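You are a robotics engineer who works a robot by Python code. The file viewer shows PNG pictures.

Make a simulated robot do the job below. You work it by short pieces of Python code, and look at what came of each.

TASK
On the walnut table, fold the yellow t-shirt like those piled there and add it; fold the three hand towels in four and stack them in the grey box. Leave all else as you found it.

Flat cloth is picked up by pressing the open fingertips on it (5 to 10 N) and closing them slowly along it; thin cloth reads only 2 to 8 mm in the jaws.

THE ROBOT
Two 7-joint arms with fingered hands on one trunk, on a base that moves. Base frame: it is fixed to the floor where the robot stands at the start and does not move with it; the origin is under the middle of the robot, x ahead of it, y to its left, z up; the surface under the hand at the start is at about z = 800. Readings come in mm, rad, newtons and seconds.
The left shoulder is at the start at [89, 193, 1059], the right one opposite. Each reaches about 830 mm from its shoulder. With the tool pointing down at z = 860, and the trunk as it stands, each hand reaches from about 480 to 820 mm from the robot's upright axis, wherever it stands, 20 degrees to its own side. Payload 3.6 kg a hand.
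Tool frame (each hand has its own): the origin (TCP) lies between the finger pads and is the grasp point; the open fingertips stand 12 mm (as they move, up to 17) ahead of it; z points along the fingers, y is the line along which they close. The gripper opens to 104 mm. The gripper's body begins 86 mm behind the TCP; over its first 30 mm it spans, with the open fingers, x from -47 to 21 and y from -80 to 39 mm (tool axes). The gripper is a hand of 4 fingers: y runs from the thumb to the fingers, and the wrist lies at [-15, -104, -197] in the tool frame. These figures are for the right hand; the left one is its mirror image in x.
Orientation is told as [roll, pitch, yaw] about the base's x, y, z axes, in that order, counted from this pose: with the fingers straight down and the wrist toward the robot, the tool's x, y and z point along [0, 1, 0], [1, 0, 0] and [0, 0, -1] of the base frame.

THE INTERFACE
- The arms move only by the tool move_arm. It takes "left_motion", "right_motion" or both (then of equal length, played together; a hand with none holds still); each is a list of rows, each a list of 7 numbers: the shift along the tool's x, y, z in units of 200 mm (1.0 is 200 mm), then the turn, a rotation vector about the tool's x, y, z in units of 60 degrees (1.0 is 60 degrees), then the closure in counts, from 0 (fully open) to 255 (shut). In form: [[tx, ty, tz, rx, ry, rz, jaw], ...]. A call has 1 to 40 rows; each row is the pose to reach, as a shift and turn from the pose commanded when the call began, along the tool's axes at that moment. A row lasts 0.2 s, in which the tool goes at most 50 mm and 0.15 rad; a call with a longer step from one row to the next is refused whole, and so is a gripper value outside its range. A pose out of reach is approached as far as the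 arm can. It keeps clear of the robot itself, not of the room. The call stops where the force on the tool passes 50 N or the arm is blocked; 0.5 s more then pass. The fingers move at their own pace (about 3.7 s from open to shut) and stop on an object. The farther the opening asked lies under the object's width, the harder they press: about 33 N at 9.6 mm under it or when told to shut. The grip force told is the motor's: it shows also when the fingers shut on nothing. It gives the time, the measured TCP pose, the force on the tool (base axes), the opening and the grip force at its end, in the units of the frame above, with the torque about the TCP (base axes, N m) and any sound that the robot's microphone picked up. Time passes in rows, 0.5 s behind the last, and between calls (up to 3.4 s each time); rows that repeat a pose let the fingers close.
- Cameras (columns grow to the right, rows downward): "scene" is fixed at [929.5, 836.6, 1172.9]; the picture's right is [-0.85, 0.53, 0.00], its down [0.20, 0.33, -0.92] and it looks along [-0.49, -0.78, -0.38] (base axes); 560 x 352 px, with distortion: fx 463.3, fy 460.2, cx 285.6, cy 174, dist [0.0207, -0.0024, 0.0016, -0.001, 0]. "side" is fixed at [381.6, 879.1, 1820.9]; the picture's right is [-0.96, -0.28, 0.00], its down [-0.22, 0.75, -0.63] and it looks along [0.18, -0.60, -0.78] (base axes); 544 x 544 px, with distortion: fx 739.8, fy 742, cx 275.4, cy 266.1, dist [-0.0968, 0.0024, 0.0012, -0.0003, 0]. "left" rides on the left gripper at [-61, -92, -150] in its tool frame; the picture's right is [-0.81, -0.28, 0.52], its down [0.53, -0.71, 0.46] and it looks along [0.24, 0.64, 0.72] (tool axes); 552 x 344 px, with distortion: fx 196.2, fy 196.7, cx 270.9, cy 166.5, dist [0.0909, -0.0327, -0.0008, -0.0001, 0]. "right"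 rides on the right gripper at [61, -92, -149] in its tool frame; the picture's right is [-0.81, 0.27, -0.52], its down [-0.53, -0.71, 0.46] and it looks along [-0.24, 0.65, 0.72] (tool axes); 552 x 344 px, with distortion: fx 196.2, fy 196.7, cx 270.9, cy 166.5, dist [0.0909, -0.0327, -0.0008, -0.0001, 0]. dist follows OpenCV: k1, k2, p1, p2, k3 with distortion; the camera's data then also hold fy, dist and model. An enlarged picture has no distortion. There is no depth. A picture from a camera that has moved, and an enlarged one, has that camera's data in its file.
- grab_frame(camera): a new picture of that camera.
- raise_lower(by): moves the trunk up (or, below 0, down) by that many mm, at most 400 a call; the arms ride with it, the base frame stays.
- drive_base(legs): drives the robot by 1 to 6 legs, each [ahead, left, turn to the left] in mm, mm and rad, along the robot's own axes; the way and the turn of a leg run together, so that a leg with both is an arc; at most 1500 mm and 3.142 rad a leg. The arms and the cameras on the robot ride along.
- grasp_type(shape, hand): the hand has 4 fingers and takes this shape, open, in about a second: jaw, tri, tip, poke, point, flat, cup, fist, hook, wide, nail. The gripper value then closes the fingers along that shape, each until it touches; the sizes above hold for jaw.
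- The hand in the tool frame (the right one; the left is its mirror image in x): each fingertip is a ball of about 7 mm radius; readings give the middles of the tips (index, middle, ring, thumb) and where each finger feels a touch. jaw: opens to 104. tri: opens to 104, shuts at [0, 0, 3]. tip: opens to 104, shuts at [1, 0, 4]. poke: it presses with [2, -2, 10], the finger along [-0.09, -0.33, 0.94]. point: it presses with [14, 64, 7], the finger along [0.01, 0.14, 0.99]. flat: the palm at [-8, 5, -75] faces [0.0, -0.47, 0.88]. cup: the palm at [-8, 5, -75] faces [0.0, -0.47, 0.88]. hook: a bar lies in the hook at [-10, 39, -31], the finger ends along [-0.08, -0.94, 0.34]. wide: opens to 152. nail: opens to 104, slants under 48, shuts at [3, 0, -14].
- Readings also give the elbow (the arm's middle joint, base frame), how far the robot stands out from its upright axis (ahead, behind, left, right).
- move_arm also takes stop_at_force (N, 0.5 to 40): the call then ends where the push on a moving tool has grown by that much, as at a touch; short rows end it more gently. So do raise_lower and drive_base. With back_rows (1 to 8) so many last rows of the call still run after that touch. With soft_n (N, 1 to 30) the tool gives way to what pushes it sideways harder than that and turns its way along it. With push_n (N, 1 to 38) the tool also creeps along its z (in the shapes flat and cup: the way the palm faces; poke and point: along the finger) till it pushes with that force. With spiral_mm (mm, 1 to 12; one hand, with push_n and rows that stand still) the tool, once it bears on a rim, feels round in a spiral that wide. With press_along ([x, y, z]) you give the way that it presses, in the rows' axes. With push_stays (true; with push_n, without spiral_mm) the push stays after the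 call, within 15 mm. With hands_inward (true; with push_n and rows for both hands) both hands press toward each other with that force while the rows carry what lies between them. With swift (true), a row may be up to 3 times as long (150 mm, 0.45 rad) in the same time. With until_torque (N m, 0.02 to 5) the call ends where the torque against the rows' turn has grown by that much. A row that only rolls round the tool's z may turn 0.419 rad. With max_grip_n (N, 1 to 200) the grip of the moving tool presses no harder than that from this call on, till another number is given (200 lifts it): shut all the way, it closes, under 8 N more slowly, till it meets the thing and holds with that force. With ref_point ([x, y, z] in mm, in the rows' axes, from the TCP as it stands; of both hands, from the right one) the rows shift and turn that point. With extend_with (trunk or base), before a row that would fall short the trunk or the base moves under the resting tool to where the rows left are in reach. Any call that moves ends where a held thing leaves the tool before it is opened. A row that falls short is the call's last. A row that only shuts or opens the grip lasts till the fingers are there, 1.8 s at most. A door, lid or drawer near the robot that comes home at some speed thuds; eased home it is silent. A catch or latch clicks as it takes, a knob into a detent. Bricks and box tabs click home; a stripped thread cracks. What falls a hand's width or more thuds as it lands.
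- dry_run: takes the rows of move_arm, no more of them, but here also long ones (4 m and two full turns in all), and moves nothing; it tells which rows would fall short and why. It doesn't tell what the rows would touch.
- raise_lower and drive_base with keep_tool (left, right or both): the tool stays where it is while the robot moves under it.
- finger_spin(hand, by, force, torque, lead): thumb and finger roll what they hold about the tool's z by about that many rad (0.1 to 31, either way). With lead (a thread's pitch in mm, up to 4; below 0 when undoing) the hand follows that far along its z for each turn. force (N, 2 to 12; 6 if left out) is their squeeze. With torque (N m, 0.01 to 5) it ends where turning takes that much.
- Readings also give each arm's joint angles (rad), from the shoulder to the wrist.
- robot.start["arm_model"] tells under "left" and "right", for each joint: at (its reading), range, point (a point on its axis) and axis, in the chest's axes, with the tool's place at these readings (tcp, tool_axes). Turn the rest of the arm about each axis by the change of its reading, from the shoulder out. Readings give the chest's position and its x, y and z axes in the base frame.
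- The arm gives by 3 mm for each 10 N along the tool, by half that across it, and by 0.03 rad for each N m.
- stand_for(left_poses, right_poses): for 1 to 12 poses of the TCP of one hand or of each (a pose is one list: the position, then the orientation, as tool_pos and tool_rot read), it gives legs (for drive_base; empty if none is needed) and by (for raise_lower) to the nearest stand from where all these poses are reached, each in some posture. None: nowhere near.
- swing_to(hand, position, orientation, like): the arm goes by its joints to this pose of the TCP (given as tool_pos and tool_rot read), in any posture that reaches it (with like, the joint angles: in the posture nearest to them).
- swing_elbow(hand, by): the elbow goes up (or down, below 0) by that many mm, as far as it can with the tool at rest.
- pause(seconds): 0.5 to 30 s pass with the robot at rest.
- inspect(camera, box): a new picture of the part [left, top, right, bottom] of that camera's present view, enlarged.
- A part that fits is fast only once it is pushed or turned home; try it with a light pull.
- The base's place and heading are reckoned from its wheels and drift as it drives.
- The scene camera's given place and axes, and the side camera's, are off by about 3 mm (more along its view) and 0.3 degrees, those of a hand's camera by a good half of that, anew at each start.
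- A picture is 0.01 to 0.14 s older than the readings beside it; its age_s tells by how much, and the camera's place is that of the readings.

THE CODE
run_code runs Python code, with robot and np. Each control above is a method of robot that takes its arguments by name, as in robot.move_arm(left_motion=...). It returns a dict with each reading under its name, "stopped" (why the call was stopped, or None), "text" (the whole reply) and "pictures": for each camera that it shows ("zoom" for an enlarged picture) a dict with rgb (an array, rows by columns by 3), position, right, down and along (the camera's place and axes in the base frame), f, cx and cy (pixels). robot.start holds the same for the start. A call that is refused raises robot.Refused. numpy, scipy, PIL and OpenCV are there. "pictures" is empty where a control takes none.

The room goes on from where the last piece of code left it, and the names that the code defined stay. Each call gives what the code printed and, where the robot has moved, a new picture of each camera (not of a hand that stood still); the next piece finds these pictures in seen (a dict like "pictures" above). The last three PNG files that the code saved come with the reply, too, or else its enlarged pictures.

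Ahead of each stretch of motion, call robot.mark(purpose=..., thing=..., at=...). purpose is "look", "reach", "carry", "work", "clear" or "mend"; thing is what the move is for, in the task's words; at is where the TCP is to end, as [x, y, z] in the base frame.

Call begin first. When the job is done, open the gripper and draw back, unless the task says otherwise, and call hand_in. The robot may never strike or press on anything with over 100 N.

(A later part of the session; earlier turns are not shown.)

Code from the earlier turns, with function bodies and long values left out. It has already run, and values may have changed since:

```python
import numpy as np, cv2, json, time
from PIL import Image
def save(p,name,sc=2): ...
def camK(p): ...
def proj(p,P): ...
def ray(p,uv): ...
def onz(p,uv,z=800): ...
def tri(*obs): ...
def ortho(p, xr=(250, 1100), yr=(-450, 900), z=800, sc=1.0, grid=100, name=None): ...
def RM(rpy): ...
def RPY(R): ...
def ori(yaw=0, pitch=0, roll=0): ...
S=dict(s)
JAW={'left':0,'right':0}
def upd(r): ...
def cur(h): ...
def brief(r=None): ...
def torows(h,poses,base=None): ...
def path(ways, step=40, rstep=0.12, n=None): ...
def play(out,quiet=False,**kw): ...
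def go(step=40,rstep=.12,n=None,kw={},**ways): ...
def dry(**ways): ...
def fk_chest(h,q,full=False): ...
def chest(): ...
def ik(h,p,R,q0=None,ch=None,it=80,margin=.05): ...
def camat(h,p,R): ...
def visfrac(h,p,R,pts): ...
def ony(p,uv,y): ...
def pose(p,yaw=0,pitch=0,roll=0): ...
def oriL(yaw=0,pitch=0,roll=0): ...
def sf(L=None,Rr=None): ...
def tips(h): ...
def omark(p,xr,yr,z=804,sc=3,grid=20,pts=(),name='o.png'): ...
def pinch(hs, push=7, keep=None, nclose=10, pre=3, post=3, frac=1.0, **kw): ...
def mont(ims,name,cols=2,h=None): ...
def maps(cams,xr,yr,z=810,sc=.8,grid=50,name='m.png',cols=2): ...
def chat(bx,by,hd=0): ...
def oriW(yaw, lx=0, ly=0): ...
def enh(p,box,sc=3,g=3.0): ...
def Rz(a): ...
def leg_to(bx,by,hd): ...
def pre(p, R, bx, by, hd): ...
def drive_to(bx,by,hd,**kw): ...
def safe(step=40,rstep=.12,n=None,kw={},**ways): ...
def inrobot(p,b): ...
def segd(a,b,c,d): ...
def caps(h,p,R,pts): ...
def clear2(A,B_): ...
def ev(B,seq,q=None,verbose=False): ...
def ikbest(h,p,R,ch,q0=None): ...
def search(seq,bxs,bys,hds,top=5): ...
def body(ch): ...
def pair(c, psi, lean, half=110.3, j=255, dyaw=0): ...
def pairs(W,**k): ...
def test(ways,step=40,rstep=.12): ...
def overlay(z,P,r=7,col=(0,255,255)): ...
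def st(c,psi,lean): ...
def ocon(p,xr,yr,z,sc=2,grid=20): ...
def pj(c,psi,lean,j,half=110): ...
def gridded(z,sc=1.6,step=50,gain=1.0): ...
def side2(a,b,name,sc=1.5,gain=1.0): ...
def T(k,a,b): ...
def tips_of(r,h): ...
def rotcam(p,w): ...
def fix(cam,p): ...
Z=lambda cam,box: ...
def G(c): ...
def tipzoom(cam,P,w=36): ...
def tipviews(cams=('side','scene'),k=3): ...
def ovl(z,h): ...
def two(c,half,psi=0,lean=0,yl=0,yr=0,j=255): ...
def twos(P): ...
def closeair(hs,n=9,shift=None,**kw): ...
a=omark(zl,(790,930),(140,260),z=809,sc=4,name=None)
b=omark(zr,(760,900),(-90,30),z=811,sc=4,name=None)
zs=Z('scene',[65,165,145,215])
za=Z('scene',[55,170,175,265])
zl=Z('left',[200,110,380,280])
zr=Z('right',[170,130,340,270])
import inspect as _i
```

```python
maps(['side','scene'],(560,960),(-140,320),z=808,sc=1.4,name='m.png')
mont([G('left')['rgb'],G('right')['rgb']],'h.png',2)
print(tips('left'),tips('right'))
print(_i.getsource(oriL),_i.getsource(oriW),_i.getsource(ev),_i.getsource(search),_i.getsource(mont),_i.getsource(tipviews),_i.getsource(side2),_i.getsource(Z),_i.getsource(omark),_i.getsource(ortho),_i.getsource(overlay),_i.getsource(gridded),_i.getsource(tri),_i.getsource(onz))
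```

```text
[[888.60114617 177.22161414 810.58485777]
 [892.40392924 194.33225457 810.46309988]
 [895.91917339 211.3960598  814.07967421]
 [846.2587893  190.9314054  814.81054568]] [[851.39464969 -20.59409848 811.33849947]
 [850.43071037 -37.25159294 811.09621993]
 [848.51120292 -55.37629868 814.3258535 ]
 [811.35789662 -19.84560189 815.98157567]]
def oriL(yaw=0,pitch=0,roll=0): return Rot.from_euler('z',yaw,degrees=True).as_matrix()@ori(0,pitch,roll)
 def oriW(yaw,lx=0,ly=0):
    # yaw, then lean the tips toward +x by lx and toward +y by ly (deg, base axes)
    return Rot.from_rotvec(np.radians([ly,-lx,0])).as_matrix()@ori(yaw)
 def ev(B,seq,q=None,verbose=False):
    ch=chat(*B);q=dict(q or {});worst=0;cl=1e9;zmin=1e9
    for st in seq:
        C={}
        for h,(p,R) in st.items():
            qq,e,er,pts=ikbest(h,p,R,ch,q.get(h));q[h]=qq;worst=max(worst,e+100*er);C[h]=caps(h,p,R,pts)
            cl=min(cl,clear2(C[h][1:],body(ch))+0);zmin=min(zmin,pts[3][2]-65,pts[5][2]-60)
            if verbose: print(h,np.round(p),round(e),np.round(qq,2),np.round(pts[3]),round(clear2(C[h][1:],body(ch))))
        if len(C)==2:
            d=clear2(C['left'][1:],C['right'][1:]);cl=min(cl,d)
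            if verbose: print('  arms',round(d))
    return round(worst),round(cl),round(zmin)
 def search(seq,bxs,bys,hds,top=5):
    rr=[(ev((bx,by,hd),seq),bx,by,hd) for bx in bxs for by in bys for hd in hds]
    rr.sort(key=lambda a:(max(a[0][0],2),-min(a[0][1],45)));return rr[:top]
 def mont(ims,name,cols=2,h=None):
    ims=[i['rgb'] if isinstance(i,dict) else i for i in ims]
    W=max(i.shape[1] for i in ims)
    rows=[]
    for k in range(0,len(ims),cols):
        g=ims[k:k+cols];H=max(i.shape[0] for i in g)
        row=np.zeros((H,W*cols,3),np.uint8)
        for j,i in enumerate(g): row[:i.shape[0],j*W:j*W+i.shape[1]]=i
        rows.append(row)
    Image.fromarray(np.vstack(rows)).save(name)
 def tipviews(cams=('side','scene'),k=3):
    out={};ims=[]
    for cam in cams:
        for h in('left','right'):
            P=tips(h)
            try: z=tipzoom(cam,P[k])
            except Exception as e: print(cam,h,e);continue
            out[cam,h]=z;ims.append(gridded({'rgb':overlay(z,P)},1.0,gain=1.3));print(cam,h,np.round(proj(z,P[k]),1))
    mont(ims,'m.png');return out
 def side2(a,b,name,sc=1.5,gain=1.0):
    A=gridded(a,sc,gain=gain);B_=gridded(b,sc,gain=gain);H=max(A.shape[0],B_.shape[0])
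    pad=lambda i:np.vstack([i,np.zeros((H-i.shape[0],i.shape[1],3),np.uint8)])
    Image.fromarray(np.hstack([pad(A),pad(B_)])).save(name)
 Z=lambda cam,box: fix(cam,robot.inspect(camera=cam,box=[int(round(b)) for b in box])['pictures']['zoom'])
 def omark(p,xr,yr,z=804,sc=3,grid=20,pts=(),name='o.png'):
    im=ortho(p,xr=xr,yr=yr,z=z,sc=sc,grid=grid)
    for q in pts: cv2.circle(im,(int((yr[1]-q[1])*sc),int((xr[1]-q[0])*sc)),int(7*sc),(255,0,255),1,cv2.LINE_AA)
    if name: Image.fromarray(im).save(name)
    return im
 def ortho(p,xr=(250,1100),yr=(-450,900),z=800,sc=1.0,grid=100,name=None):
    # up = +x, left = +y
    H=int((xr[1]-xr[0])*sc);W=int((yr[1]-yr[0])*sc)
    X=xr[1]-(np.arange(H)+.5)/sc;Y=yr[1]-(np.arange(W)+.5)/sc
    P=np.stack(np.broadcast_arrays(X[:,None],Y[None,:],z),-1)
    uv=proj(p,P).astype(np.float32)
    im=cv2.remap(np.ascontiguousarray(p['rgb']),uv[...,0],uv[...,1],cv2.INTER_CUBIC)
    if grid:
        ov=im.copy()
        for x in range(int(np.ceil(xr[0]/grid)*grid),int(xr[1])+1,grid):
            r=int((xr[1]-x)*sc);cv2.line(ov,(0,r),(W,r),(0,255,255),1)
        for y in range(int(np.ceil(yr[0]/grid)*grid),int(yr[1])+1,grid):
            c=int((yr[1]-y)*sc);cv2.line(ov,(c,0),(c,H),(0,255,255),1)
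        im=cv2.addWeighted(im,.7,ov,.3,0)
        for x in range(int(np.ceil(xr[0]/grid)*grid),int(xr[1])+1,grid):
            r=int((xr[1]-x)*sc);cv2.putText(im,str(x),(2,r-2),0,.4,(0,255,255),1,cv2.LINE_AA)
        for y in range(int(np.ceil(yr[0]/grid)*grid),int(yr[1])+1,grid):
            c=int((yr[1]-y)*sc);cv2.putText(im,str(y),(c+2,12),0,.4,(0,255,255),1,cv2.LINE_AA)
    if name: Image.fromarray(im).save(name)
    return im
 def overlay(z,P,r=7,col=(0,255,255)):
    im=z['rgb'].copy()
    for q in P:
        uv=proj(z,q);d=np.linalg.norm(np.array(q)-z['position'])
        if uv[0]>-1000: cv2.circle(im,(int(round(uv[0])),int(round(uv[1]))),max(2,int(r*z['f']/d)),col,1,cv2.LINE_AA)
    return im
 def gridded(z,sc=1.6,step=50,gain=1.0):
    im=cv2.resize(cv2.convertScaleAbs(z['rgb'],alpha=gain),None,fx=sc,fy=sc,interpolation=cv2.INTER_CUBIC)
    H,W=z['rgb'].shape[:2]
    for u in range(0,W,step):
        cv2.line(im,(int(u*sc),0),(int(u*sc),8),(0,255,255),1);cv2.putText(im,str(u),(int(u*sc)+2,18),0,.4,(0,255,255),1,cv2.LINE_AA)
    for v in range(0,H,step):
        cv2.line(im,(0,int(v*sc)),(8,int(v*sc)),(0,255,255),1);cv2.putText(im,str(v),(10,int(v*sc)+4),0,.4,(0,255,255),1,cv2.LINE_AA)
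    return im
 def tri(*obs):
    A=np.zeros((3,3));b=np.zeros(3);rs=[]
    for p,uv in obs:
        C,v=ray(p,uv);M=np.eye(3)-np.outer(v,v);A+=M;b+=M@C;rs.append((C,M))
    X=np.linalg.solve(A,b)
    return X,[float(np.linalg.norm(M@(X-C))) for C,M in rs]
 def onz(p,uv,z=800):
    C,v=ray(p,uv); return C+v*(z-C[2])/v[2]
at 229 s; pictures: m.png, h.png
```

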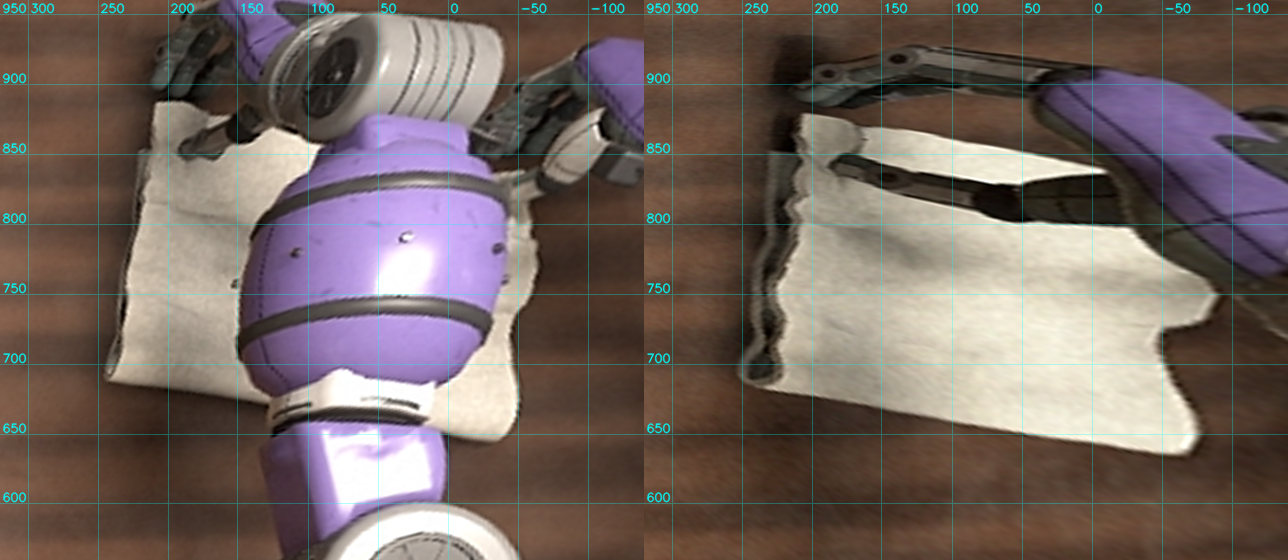

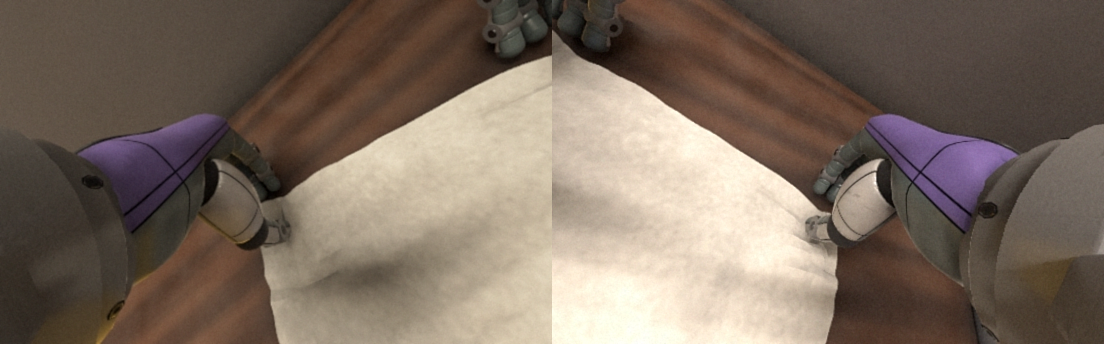

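```python
robot.mark(purpose='mend',thing='white hand towel',at=[850,185,814])
r=pinch(['left','right'],keep={'left':-.8,'right':-.8},push=4,nclose=7,pre=3,max_grip_n=15)
print(r['text'])
maps(['side','scene'],(560,960),(-140,320),z=808,sc=1.4,name='m.png')
```

```text
>> ["left joints allow a turn about the tool's z of: [0.175, -0.873]", "right joints allow a turn about the tool's z of: [0.349, -0.873]"]
t 232.0 stopped None base [107.3, -47.6, 0.003] trunk [-289.0, 247.0]
  left [859.5, 188.6, 811.4] [-0.1, 4.8, -9.3] F [0.3, 0.4, 5.1] w 8.5 g 14.6 elb [489.0, 253.0, 1020.0]
  right [825.5, -23.0, 811.7] [0.0, 4.7, -9.1] F [0.6, -0.1, 2.6] w 5.5 g 15.3 elb [507.0, -198.0, 1037.0]
time: 232.0
left_tool_pos: [859.5, 188.6, 811.4]
left_tool_rot: [-0.002, 0.084, -0.162]
left_wrist_force: [0.3, 0.4, 5.1]
left_mean force: [0.68, -0.01, 3.7]
left_wrist_torque: [0.0, -0.04, 0.02]
left_gripper_width: 8.5
left_gripper_force: 14.6
left_shape: jaw
left_fingertips: [[-6.0, 10.8, 3.0], [10.1, 6.4, 3.2], [28.3, 5.8, 0.5], [-1.7, -4.2, 0.5]]
left_joint angles: [2.012, 0.428, -1.288, 0.67, 1.279, -1.025, 0.065]
left_elbow: [489.0, 253.0, 1020.0]
right_tool_pos: [825.5, -23.0, 811.7]
right_tool_rot: [0.0, 0.082, -0.159]
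right_wrist_force: [0.6, -0.1, 2.6]
right_mean force: [0.37, -0.16, 1.48]
right_wrist_torque: [-0.02, 0.05, 0.01]
right_gripper_width: 5.5
right_gripper_force: 15.3
right_shape: jaw
right_fingertips: [[5.9, 6.7, 2.5], [-9.5, 4.3, 0.9], [-28.0, 3.9, -0.1], [-0.6, 0.2, -0.8]]
right_joint angles: [2.107, -0.03, -1.597, 0.717, 1.068, -1.173, 1.021]
right_elbow: [507.0, -198.0, 1037.0]
left joints allow a turn about the tool's z of: [0.175, -0.873]
right joints allow a turn about the tool's z of: [0.349, -0.873]
trunk travel left (down, up): [-289.0, 247.0]
robot x, y, heading: [107.3, -47.6, 0.003]
stands out: [810.0, 290.0, 360.0, 260.0]
chest position: [179.4, -44.3, 1072.0]
chest axes: [[0.8217, 0.0008, -0.57], [-0.0009, 1.0, 0.0001], [0.57, 0.0004, 0.8217]]
at 232 s; pictures: scene, right, left, side, m.png
```

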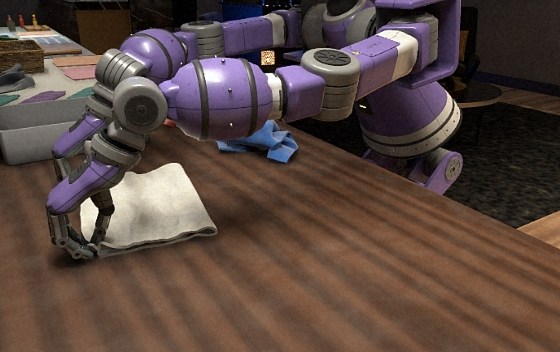

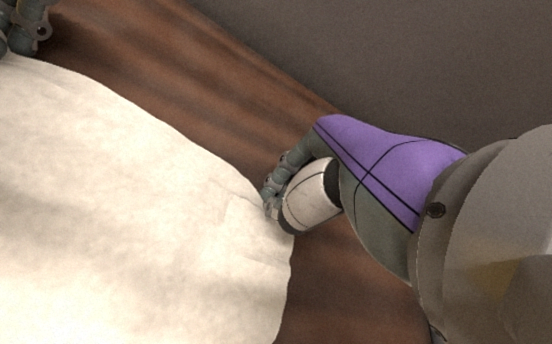

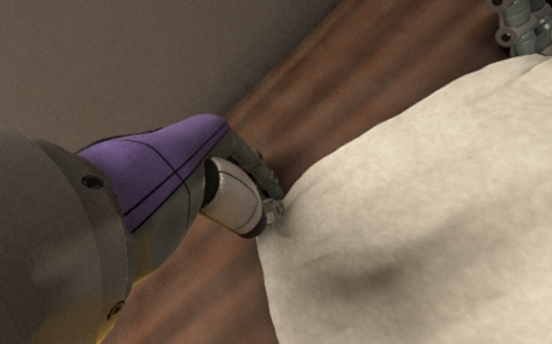

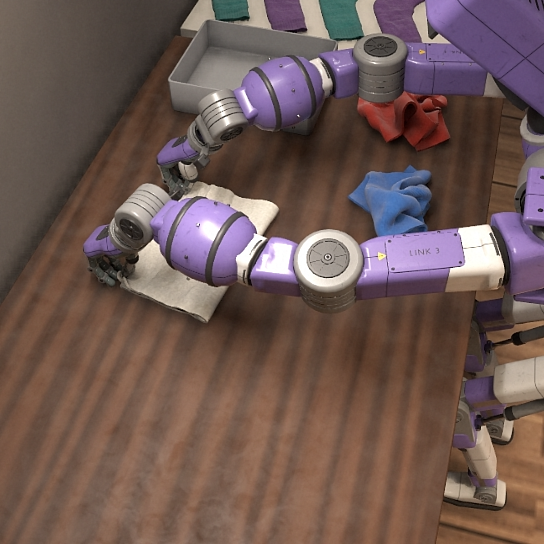

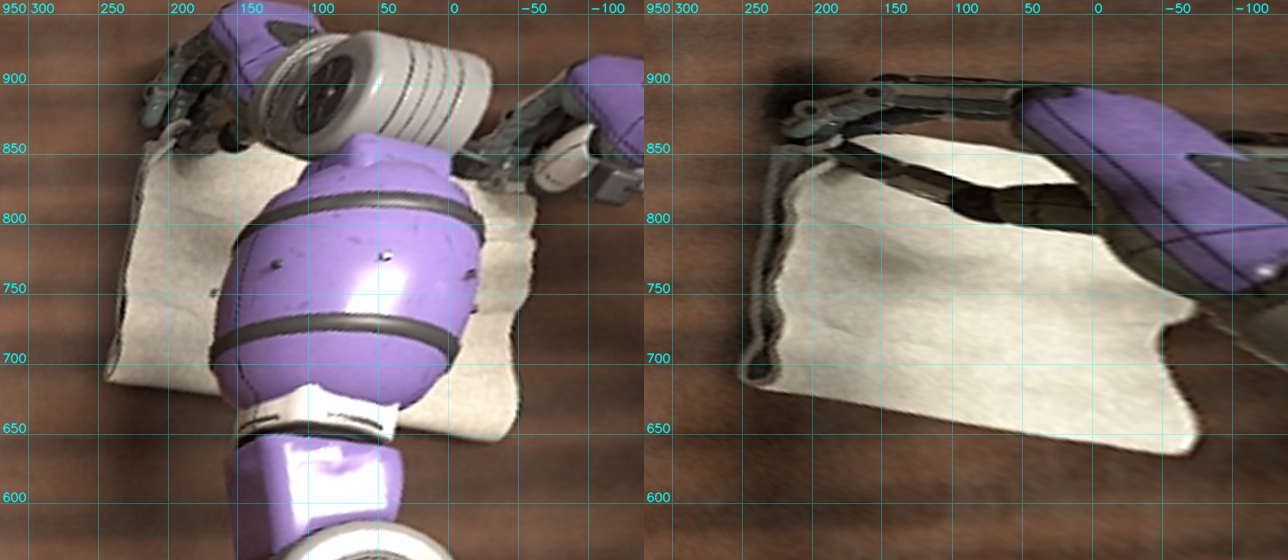

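```python
ax=np.array([.988,-.156,0]);pp=np.array([.156,.988,0])
L0,RL=cur('left');R0,RR=cur('right');L0=L0.copy();R0=R0.copy()
robot.mark(purpose='mend',thing='white hand towel',at=list(L0-45*ax+[0,0,65]))
r=safe(step=25,left=[(L0-45*ax+[0,0,65],RL,255)],right=[(R0-45*ax+[0,0,65],RR,255)]);brief()
a=Z('scene',[20,150,260,300]);b=Z('side',[70,130,300,360])
side2(a,b,'m.png',sc=1.2)
```

```text
Traceback (most recent call last):
  File "code112", line 4, in <module>
    r=safe(step=25,left=[(L0-45*ax+[0,0,65],RL,255)],right=[(R0-45*ax+[0,0,65],RR,255)]);brief()
  File "code31", line 18, in safe
    out=path(ways,step,rstep,n)
  File "code4", line 30, in path
    d.append(max(1e-3,max(max(np.linalg.norm(w[i+1][0]-w[i][0])/step,np.linalg.norm(Rot.from_matrix(w[i][1].T@w[i+1][1]).as_rotvec())/rstep) for w in W.values())))
                      ~~~^^^^^^^^^^^^^^^^^^^^^^^^^^^^^^^^^^^^^^^^^^^^^^^^^^^^^^^^^^^^^^^^^^^^^^^^^^^^^^^^^^^^^^^^^^^^^^^^^^^^^^^^^^^^^^^^^^^^^^^^^^^^^^^^^^^^^^^^
  File "code4", line 30, in <genexpr>
    d.append(max(1e-3,max(max(np.linalg.norm(w[i+1][0]-w[i][0])/step,np.linalg.norm(Rot.from_matrix(w[i][1].T@w[i+1][1]).as_rotvec())/rstep) for w in W.values())))
                                                                                    ~~~~~~~~~~~~~~~^^^^^^^^^^^^^^^^^^^^^
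ValueError: Expected `matrix` to have shape (3, 3) or (N, 3, 3), got (3,)
at 232 s; pictures: none, as the robot has not moved
```

```python
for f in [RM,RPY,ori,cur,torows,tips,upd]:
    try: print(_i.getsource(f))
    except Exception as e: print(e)
import types
used=set()
for k,v in list(globals().items()):
    if isinstance(v,types.FunctionType):
        def names(c):
            s=set(c.co_names)
            for x in c.co_consts:
                if isinstance(x,types.CodeType): s|=names(x)
            return s
        used|=names(v.__code__)
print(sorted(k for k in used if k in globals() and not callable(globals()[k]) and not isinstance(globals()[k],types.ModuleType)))
```

```text
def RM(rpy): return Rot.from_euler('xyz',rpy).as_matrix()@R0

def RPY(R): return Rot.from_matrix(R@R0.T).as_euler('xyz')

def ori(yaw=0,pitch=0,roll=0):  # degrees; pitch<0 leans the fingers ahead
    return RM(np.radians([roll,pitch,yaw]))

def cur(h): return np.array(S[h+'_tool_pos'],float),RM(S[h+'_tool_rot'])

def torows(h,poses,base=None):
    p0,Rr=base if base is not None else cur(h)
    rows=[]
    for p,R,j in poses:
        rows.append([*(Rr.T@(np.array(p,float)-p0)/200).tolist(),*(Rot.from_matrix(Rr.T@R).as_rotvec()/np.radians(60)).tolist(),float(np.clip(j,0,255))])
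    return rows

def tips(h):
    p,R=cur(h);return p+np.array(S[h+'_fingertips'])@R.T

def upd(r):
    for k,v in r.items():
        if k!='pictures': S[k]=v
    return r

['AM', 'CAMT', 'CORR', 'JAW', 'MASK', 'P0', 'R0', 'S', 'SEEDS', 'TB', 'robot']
at 232 s; pictures: none, as the robot has not moved
```

```python
R0=np.array([[0,1,0],[1,0,0],[0,0,-1.]]).T
gl0,RL=cur('left');gr0,RR=cur('right');print(gl0,gr0,np.round(RL,2))
robot.mark(purpose='mend',thing='white hand towel',at=list(gl0-45*ax+[0,0,65]))
r=safe(step=25,left=[(gl0-45*ax+[0,0,65],RL,255)],right=[(gr0-45*ax+[0,0,65],RR,255)]);brief()
a=Z('scene',[20,150,260,300]);b=Z('side',[70,130,300,360])
side2(a,b,'m.png',sc=1.2)
```

```text
[859.5 188.6 811.4] [825.5 -23.  811.7] [[ 0.16  0.98 -0.08]
 [ 0.99 -0.16  0.01]
 [-0.   -0.08 -1.  ]]
t 233.2 stopped stopped in row 4 (right hand): the held thing left the tool; the commanded pose is now the measured one base [107.3, -47.6, 0.003] trunk [-289.0, 247.0]
  left [815.0, 195.9, 873.7] [-0.1, 4.9, -9.3] F [-0.2, 0.1, -0.2] w 6.2 g 15.7 elb [460.0, 316.0, 1038.0]
  right [781.0, -15.3, 874.9] [0.1, 4.7, -9.1] F [-0.2, -0.1, -0.1] w 0.0 g 3.9 elb [510.0, -241.0, 1070.0]
at 233 s; pictures: scene, right, left, side, m.png
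```

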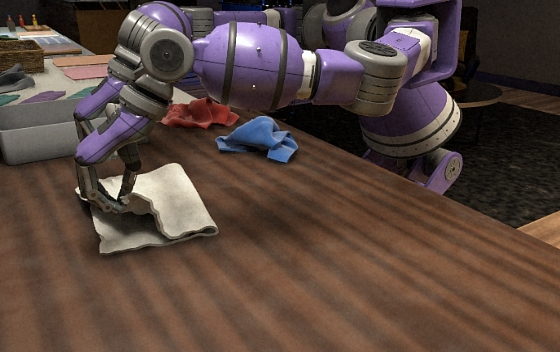

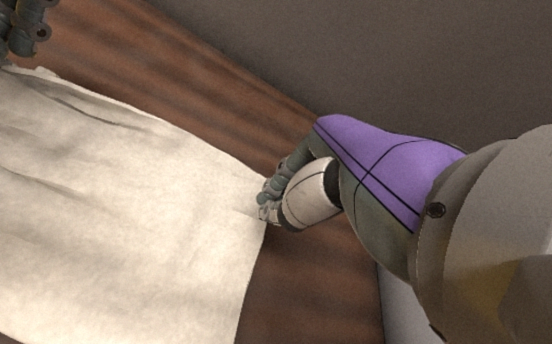

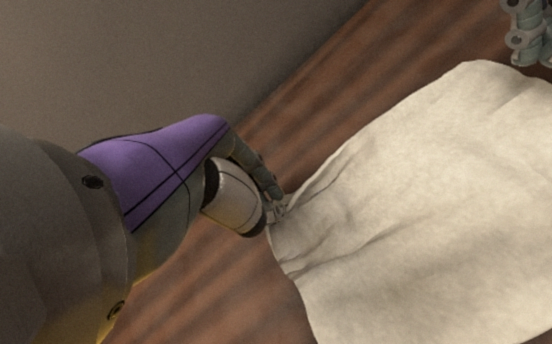

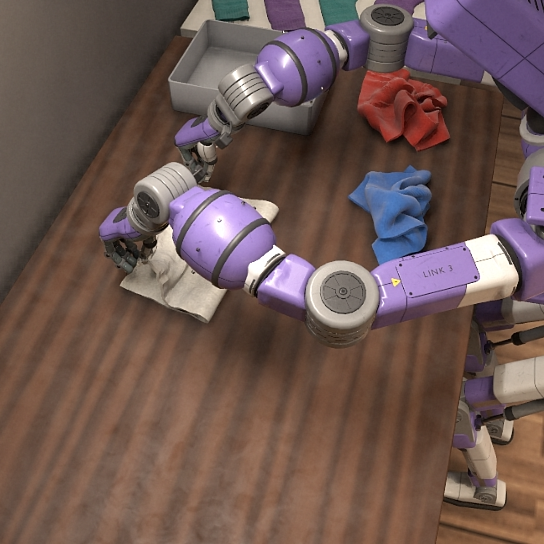

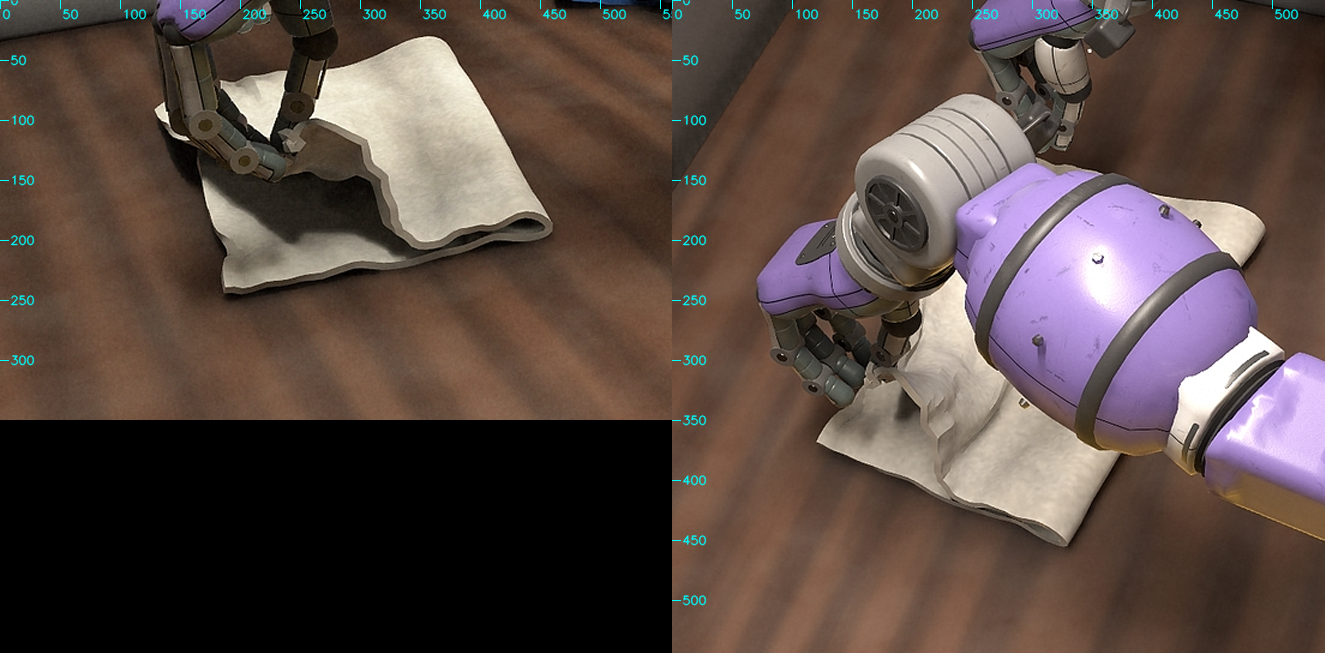

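```python
a=Z('right',[150,100,330,260]);b=Z('left',[400,20,552,150]);c=Z('scene',[60,170,150,240]);d=Z('right',[0,30,280,230])
mont([gridded(a,1.1),gridded(b,1.1),gridded(c,1.1),gridded(d,1.1)],'m.png')
maps(['right','left'],(700,920),(-120,260),z=806,sc=1.7,grid=20,name='o.png')
```

```text
at 233 s; pictures: m.png, o.png
```

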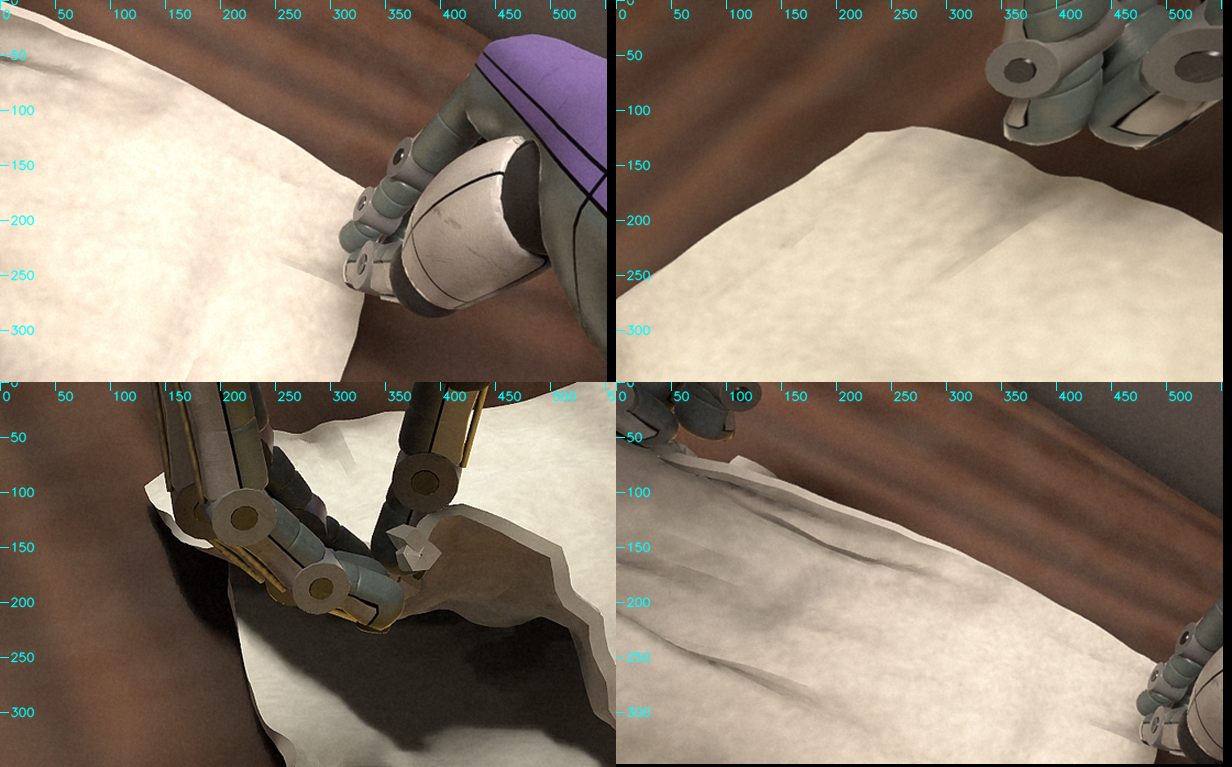

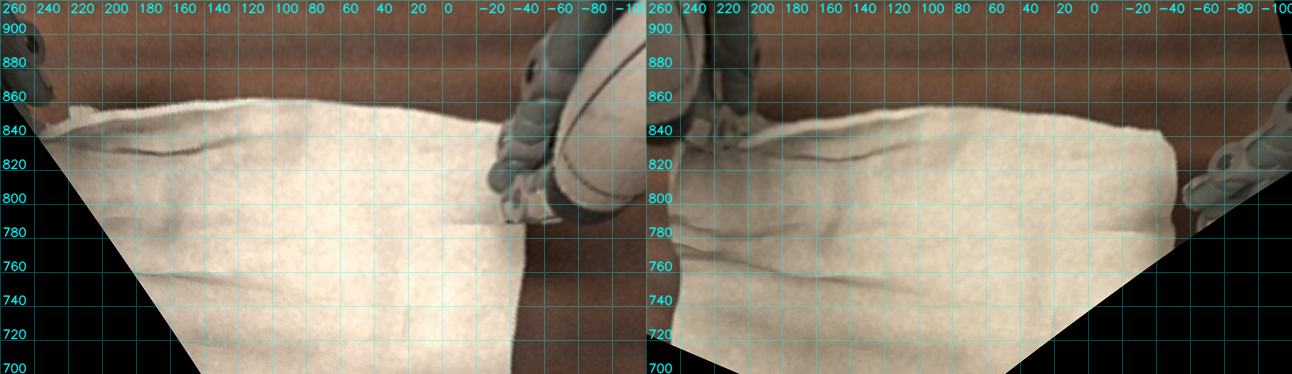

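```python
print(tri((c,(131,93)),(b,(226,121))))
print(tri((c,(131,93)),(b,(270,116))))
print(onz(c,(131,93),808),onz(b,(226,121),808),onz(b,(270,116),808))
# bottom layer far edge in scene
e=Z('scene',[60,170,160,260]);f=Z('side',[140,165,230,235])
side2(e,f,'m.png',sc=1.3,gain=1.4)
```

```text
(array([843.74525874, -42.67830033, 805.20935808]), [0.9660536597007741, 0.9660536597009535])
(array([840.14267772, -60.83460595, 795.80111048]), [3.4174341876314935, 3.4174341876313346])
[844.92330257 -37.78289829 808.        ] [841.32967062 -39.50640194 808.        ] [831.03445483 -47.2383187  808.        ]
at 233 s; pictures: m.png
```

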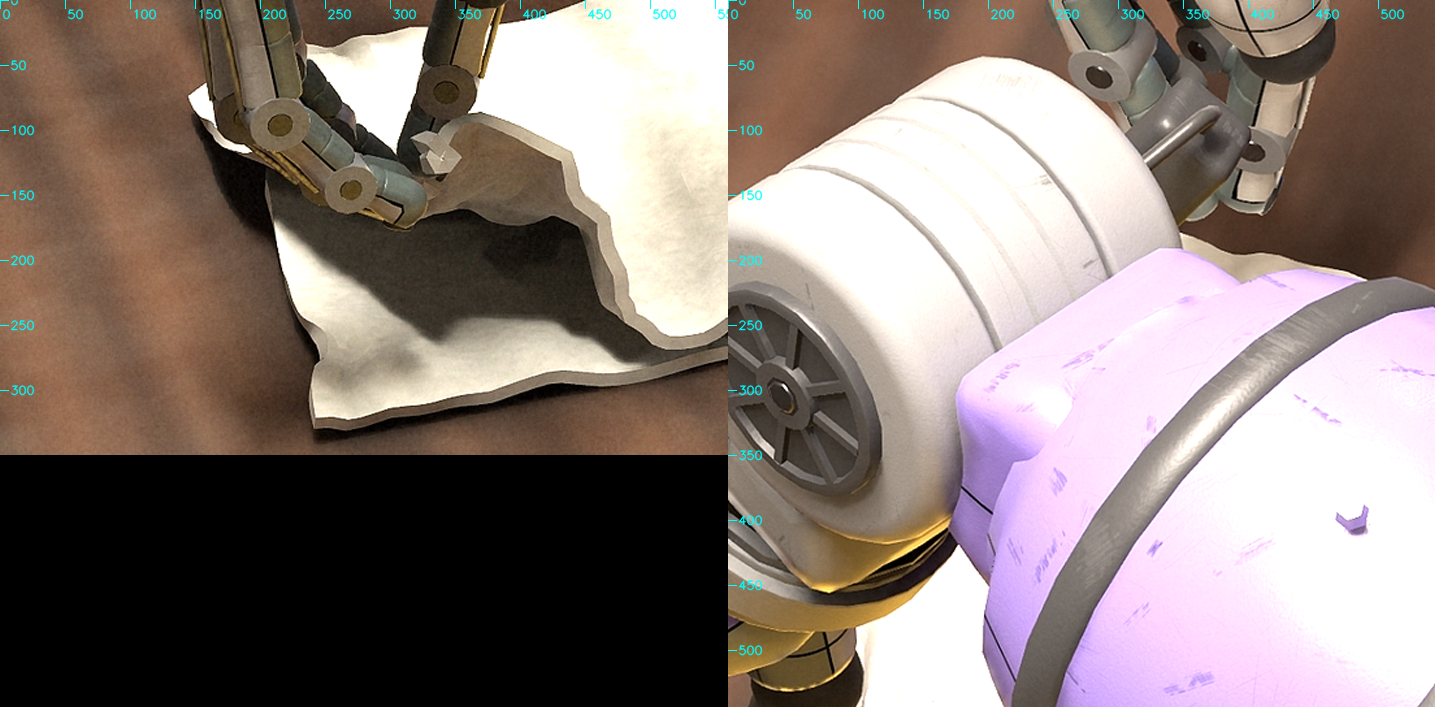

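```python
JAW['right']=255
robot.mark(purpose='mend',thing='white hand towel',at=[838,-5,817])
r=safe(step=16,right=[((826,-7,862),RR,185),((838,-5,835),RR,167),((838,-5,818),RR,167)]);brief();print(tips('right'))
a=Z('right',[170,120,350,260]);b=Z('left',[400,20,552,150])
side2(a,b,'m.png',sc=1.2)
```

```text
t 235.3 stopped None base [107.3, -47.6, 0.003] trunk [-289.0, 247.0]
  left [815.1, 195.7, 874.3] [-0.1, 4.9, -9.3] F [-0.3, 0.2, -0.4] w 6.2 g 14.8 elb [460.0, 316.0, 1038.0]
  right [837.6, -4.7, 818.1] [0.1, 4.8, -9.0] F [0.0, -0.2, 0.5] w 35.9 g 0.0 elb [495.0, -145.0, 1039.0]
[[ 8.63061807e+02 -2.84995915e+00  8.11803675e+02]
 [ 8.60664145e+02 -1.86698103e+01  8.11863045e+02]
 [ 8.57094445e+02 -3.52238345e+01  8.16223265e+02]
 [ 8.11646864e+02 -4.83415950e-01  8.16902017e+02]]
at 236 s; pictures: scene, right, side, m.png
```

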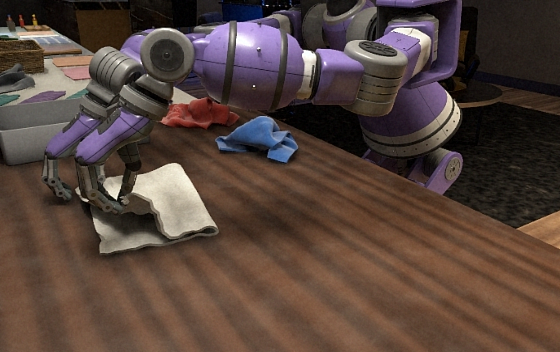

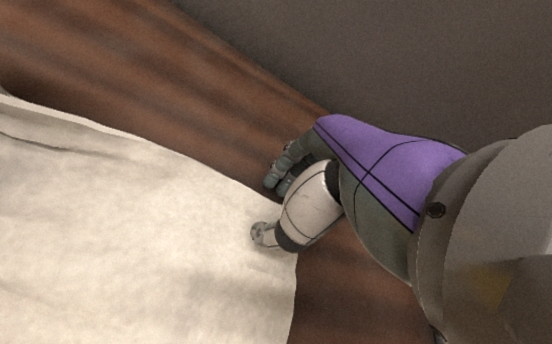

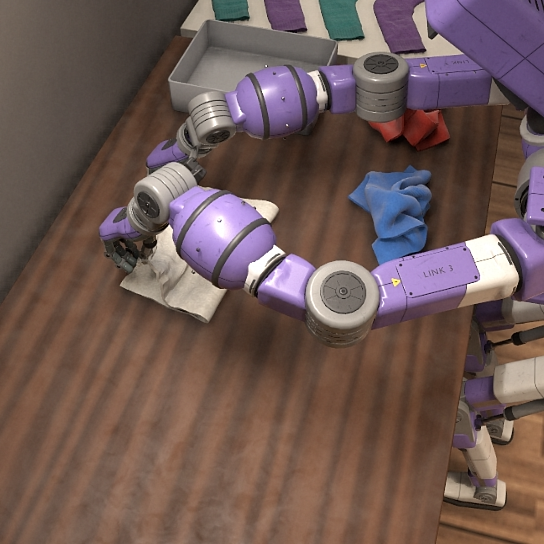

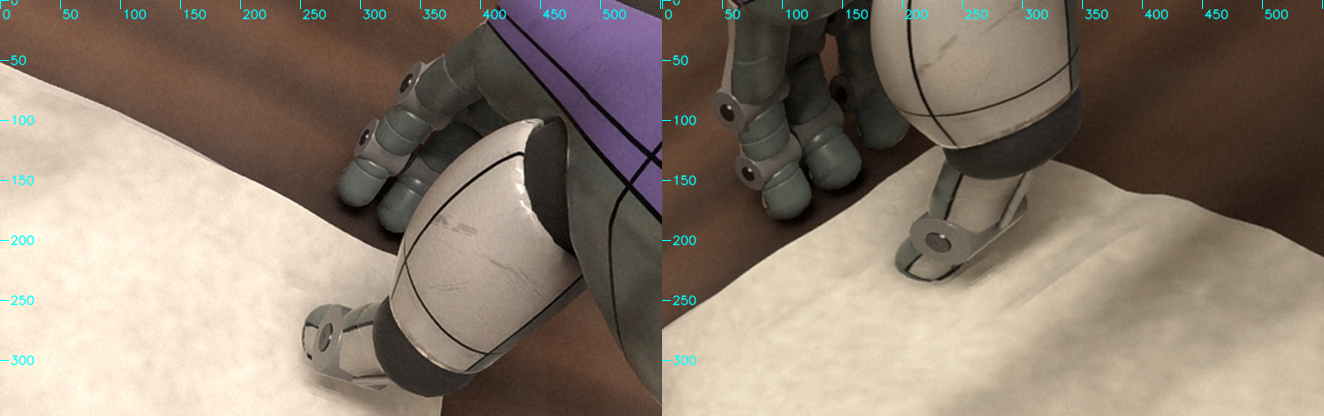

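```python
robot.mark(purpose='mend',thing='white hand towel',at=[826,-3,812])
r=pinch(['right'],keep={'right':-.8},push=4,nclose=7,pre=2,post=2,max_grip_n=15)
gr0,_=cur('right');gr0=gr0.copy()
if S['right_gripper_width']>2.5 and not r['stopped']:
    r=safe(step=20,right=[(gr0-12*ax+[0,0,28],RR,255),(gr0-42*ax+[0,0,60],RR,255)]);brief()
a=Z('scene',[20,150,260,300]);b=Z('left',[300,0,552,200])
side2(a,b,'m.png',sc=1.2)
```

```text
>> ["right joints allow a turn about the tool's z of: [0.175, -0.873]"]
t 238.2 stopped None base [107.3, -47.6, 0.003] trunk [-289.0, 247.0]
  left [814.8, 195.6, 874.3] [-0.1, 4.9, -9.3] F [0.1, -0.9, -0.1] w 6.2 g 15.3 elb [460.0, 316.0, 1038.0]
  right [825.6, -2.6, 814.3] [0.1, 4.6, -9.0] F [1.0, 0.1, 4.6] w 11.7 g 15.5 elb [502.0, -174.0, 1034.0]
t 239.7 stopped None base [107.3, -47.6, 0.003] trunk [-289.0, 247.0]
  left [815.1, 195.9, 874.1] [-0.1, 5.0, -9.3] F [-0.2, 0.0, -0.1] w 6.2 g 15.0 elb [460.0, 316.0, 1038.0]
  right [783.9, 3.7, 872.4] [0.1, 4.7, -9.1] F [0.5, -0.3, -0.2] w 4.8 g 15.3 elb [509.0, -219.0, 1061.0]
at 240 s; pictures: scene, right, side, m.png
```

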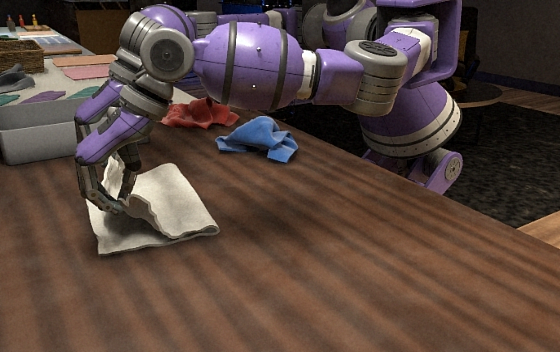

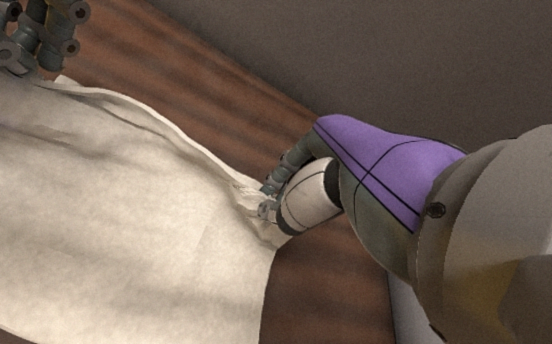

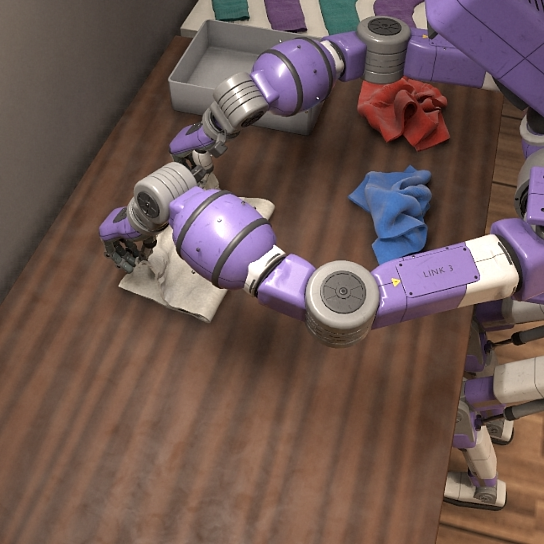

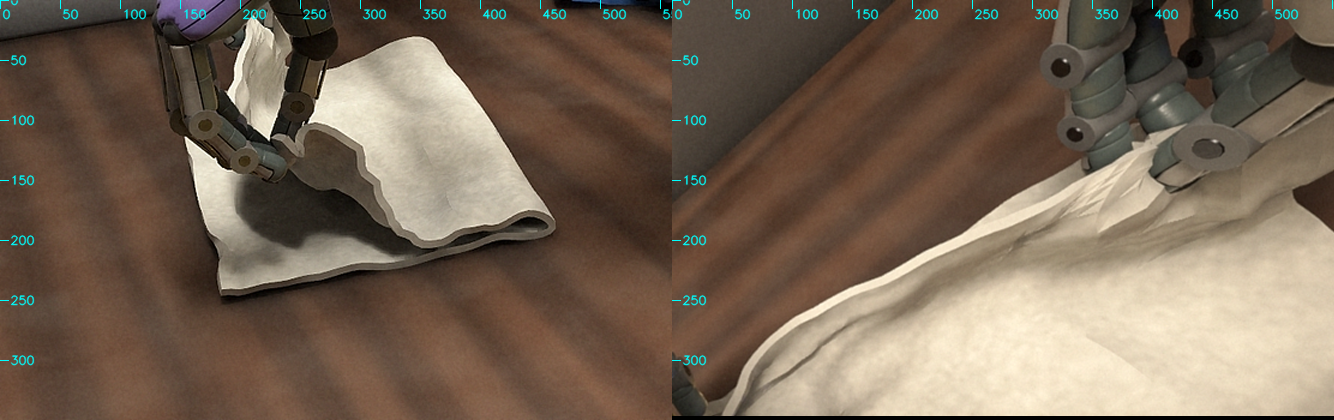

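```python
robot.mark(purpose='mend',thing='white hand towel',at=[655,222,955])
r=safe(step=32,left=[((745,207,930),RL,255),((655,222,955),RL,255)],right=[((714,13,930),RR,255),((626,27,955),RR,255)]);brief()
maps(['side','scene','left','right'],(560,920),(-120,300),z=804,sc=1.5,grid=20,name='m.png')
```

```text
t 242.0 stopped None base [107.3, -47.6, 0.003] trunk [-289.0, 247.0]
  left [654.2, 222.3, 955.2] [-0.1, 4.7, -9.2] F [-0.2, 0.0, -0.3] w 6.2 g 15.1 elb [355.0, 419.0, 1063.0]
  right [625.6, 27.1, 955.9] [-0.3, 4.8, -9.1] F [0.1, 0.0, -0.2] w 4.8 g 14.8 elb [503.0, -258.0, 1123.0]
at 243 s; pictures: scene, right, left, side, m.png
```

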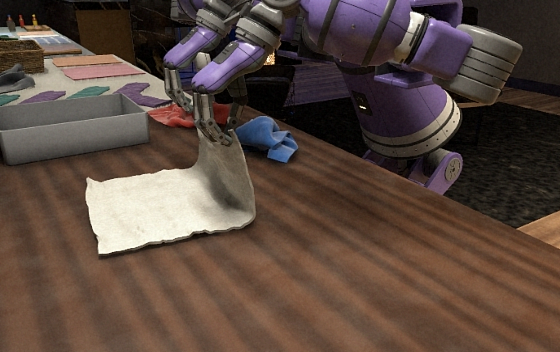

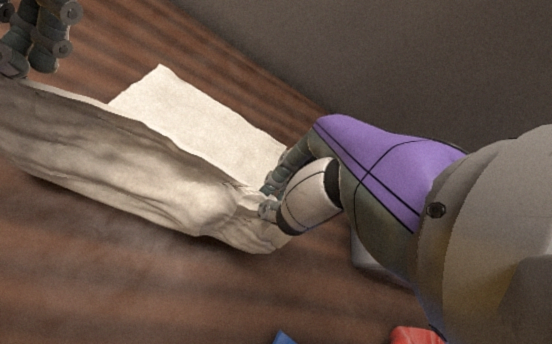

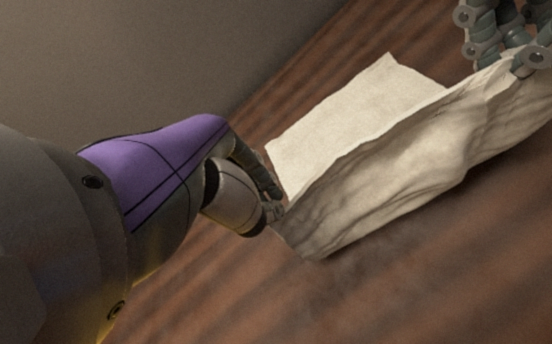

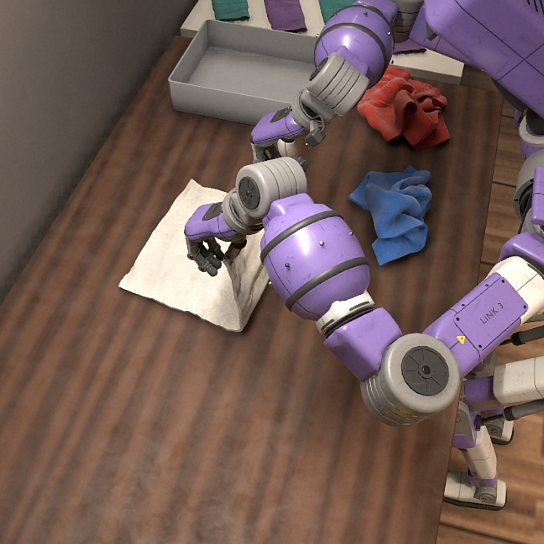

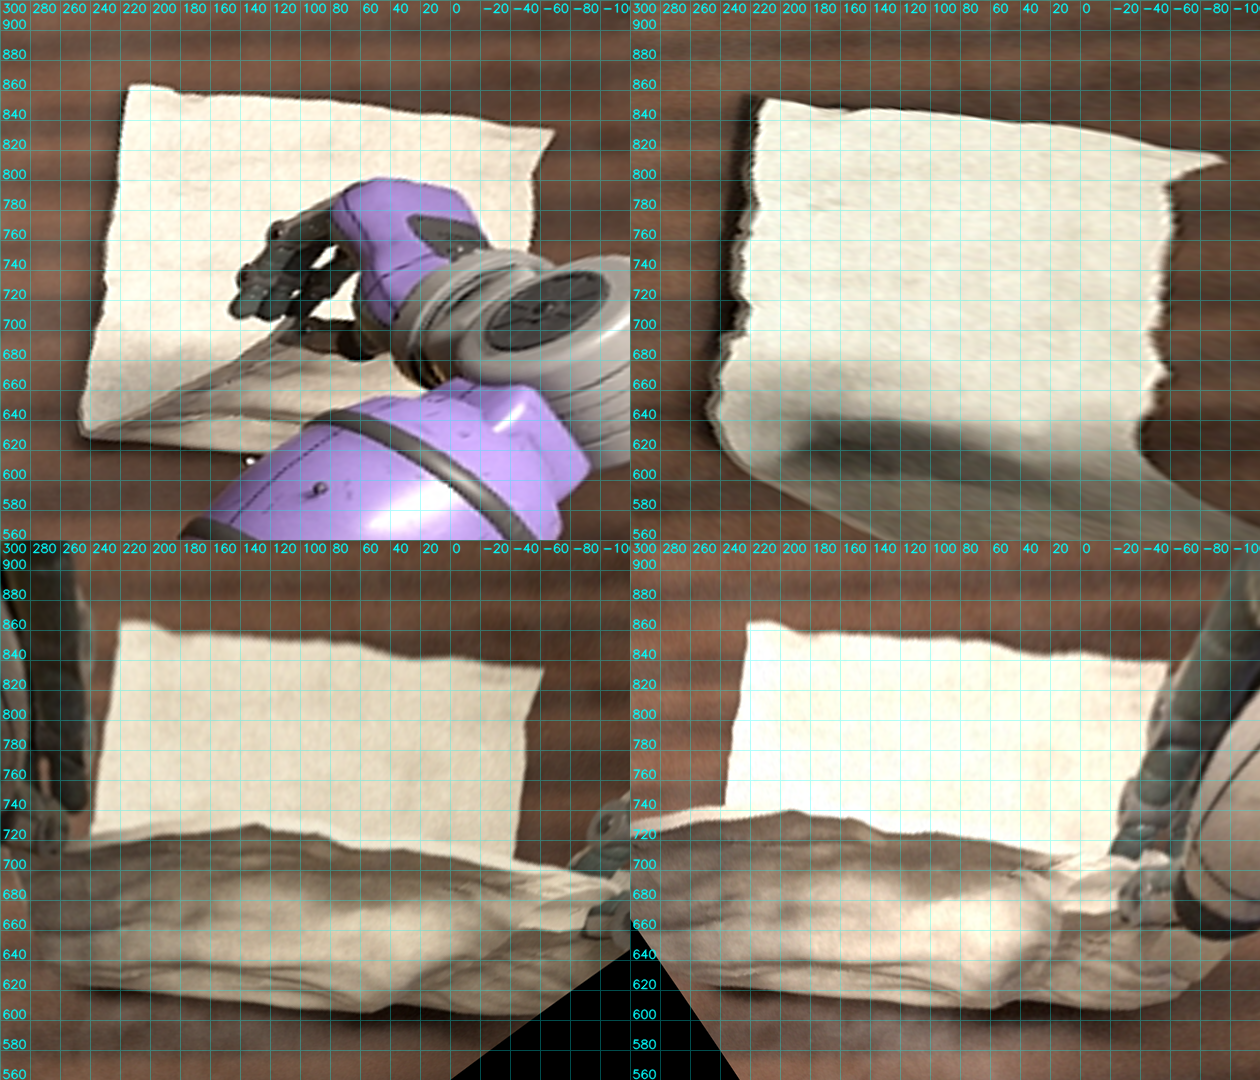

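```python
ax=np.array([.993,-.122,0]);pp=np.array([.122,.993,0])
TL=np.array([833,193,820.]);TR=np.array([809,-11,820.]);Rf=oriL(-7,5)
robot.mark(purpose='work',thing='white hand towel',at=list(TL))
def wy(T): return [(T-95*ax+[0,0,105],Rf,255),(T-38*ax+[0,0,52],Rf,255),(T-10*ax+[0,0,12],Rf,255)]
r=safe(step=28,left=wy(TL),right=wy(TR));brief()
maps(['side','scene','left','right'],(600,920),(-120,300),z=808,sc=1.5,grid=20,name='m.png')
a=Z('scene',[60,150,240,270]);Image.fromarray(gridded(a,1.8)).save('o.png')
```

```text
t 245.5 stopped None base [107.3, -47.6, 0.003] trunk [-289.0, 247.0]
  left [823.8, 193.9, 830.7] [0.1, 5.0, -6.9] F [-0.4, -0.4, 0.2] w 6.2 g 14.7 elb [464.0, 305.0, 1017.0]
  right [799.5, -9.5, 831.8] [-0.1, 5.1, -7.3] F [0.2, 0.6, -0.1] w 4.8 g 15.5 elb [509.0, -219.0, 1046.0]
at 245 s; pictures: scene, right, left, side, m.png, o.png
```

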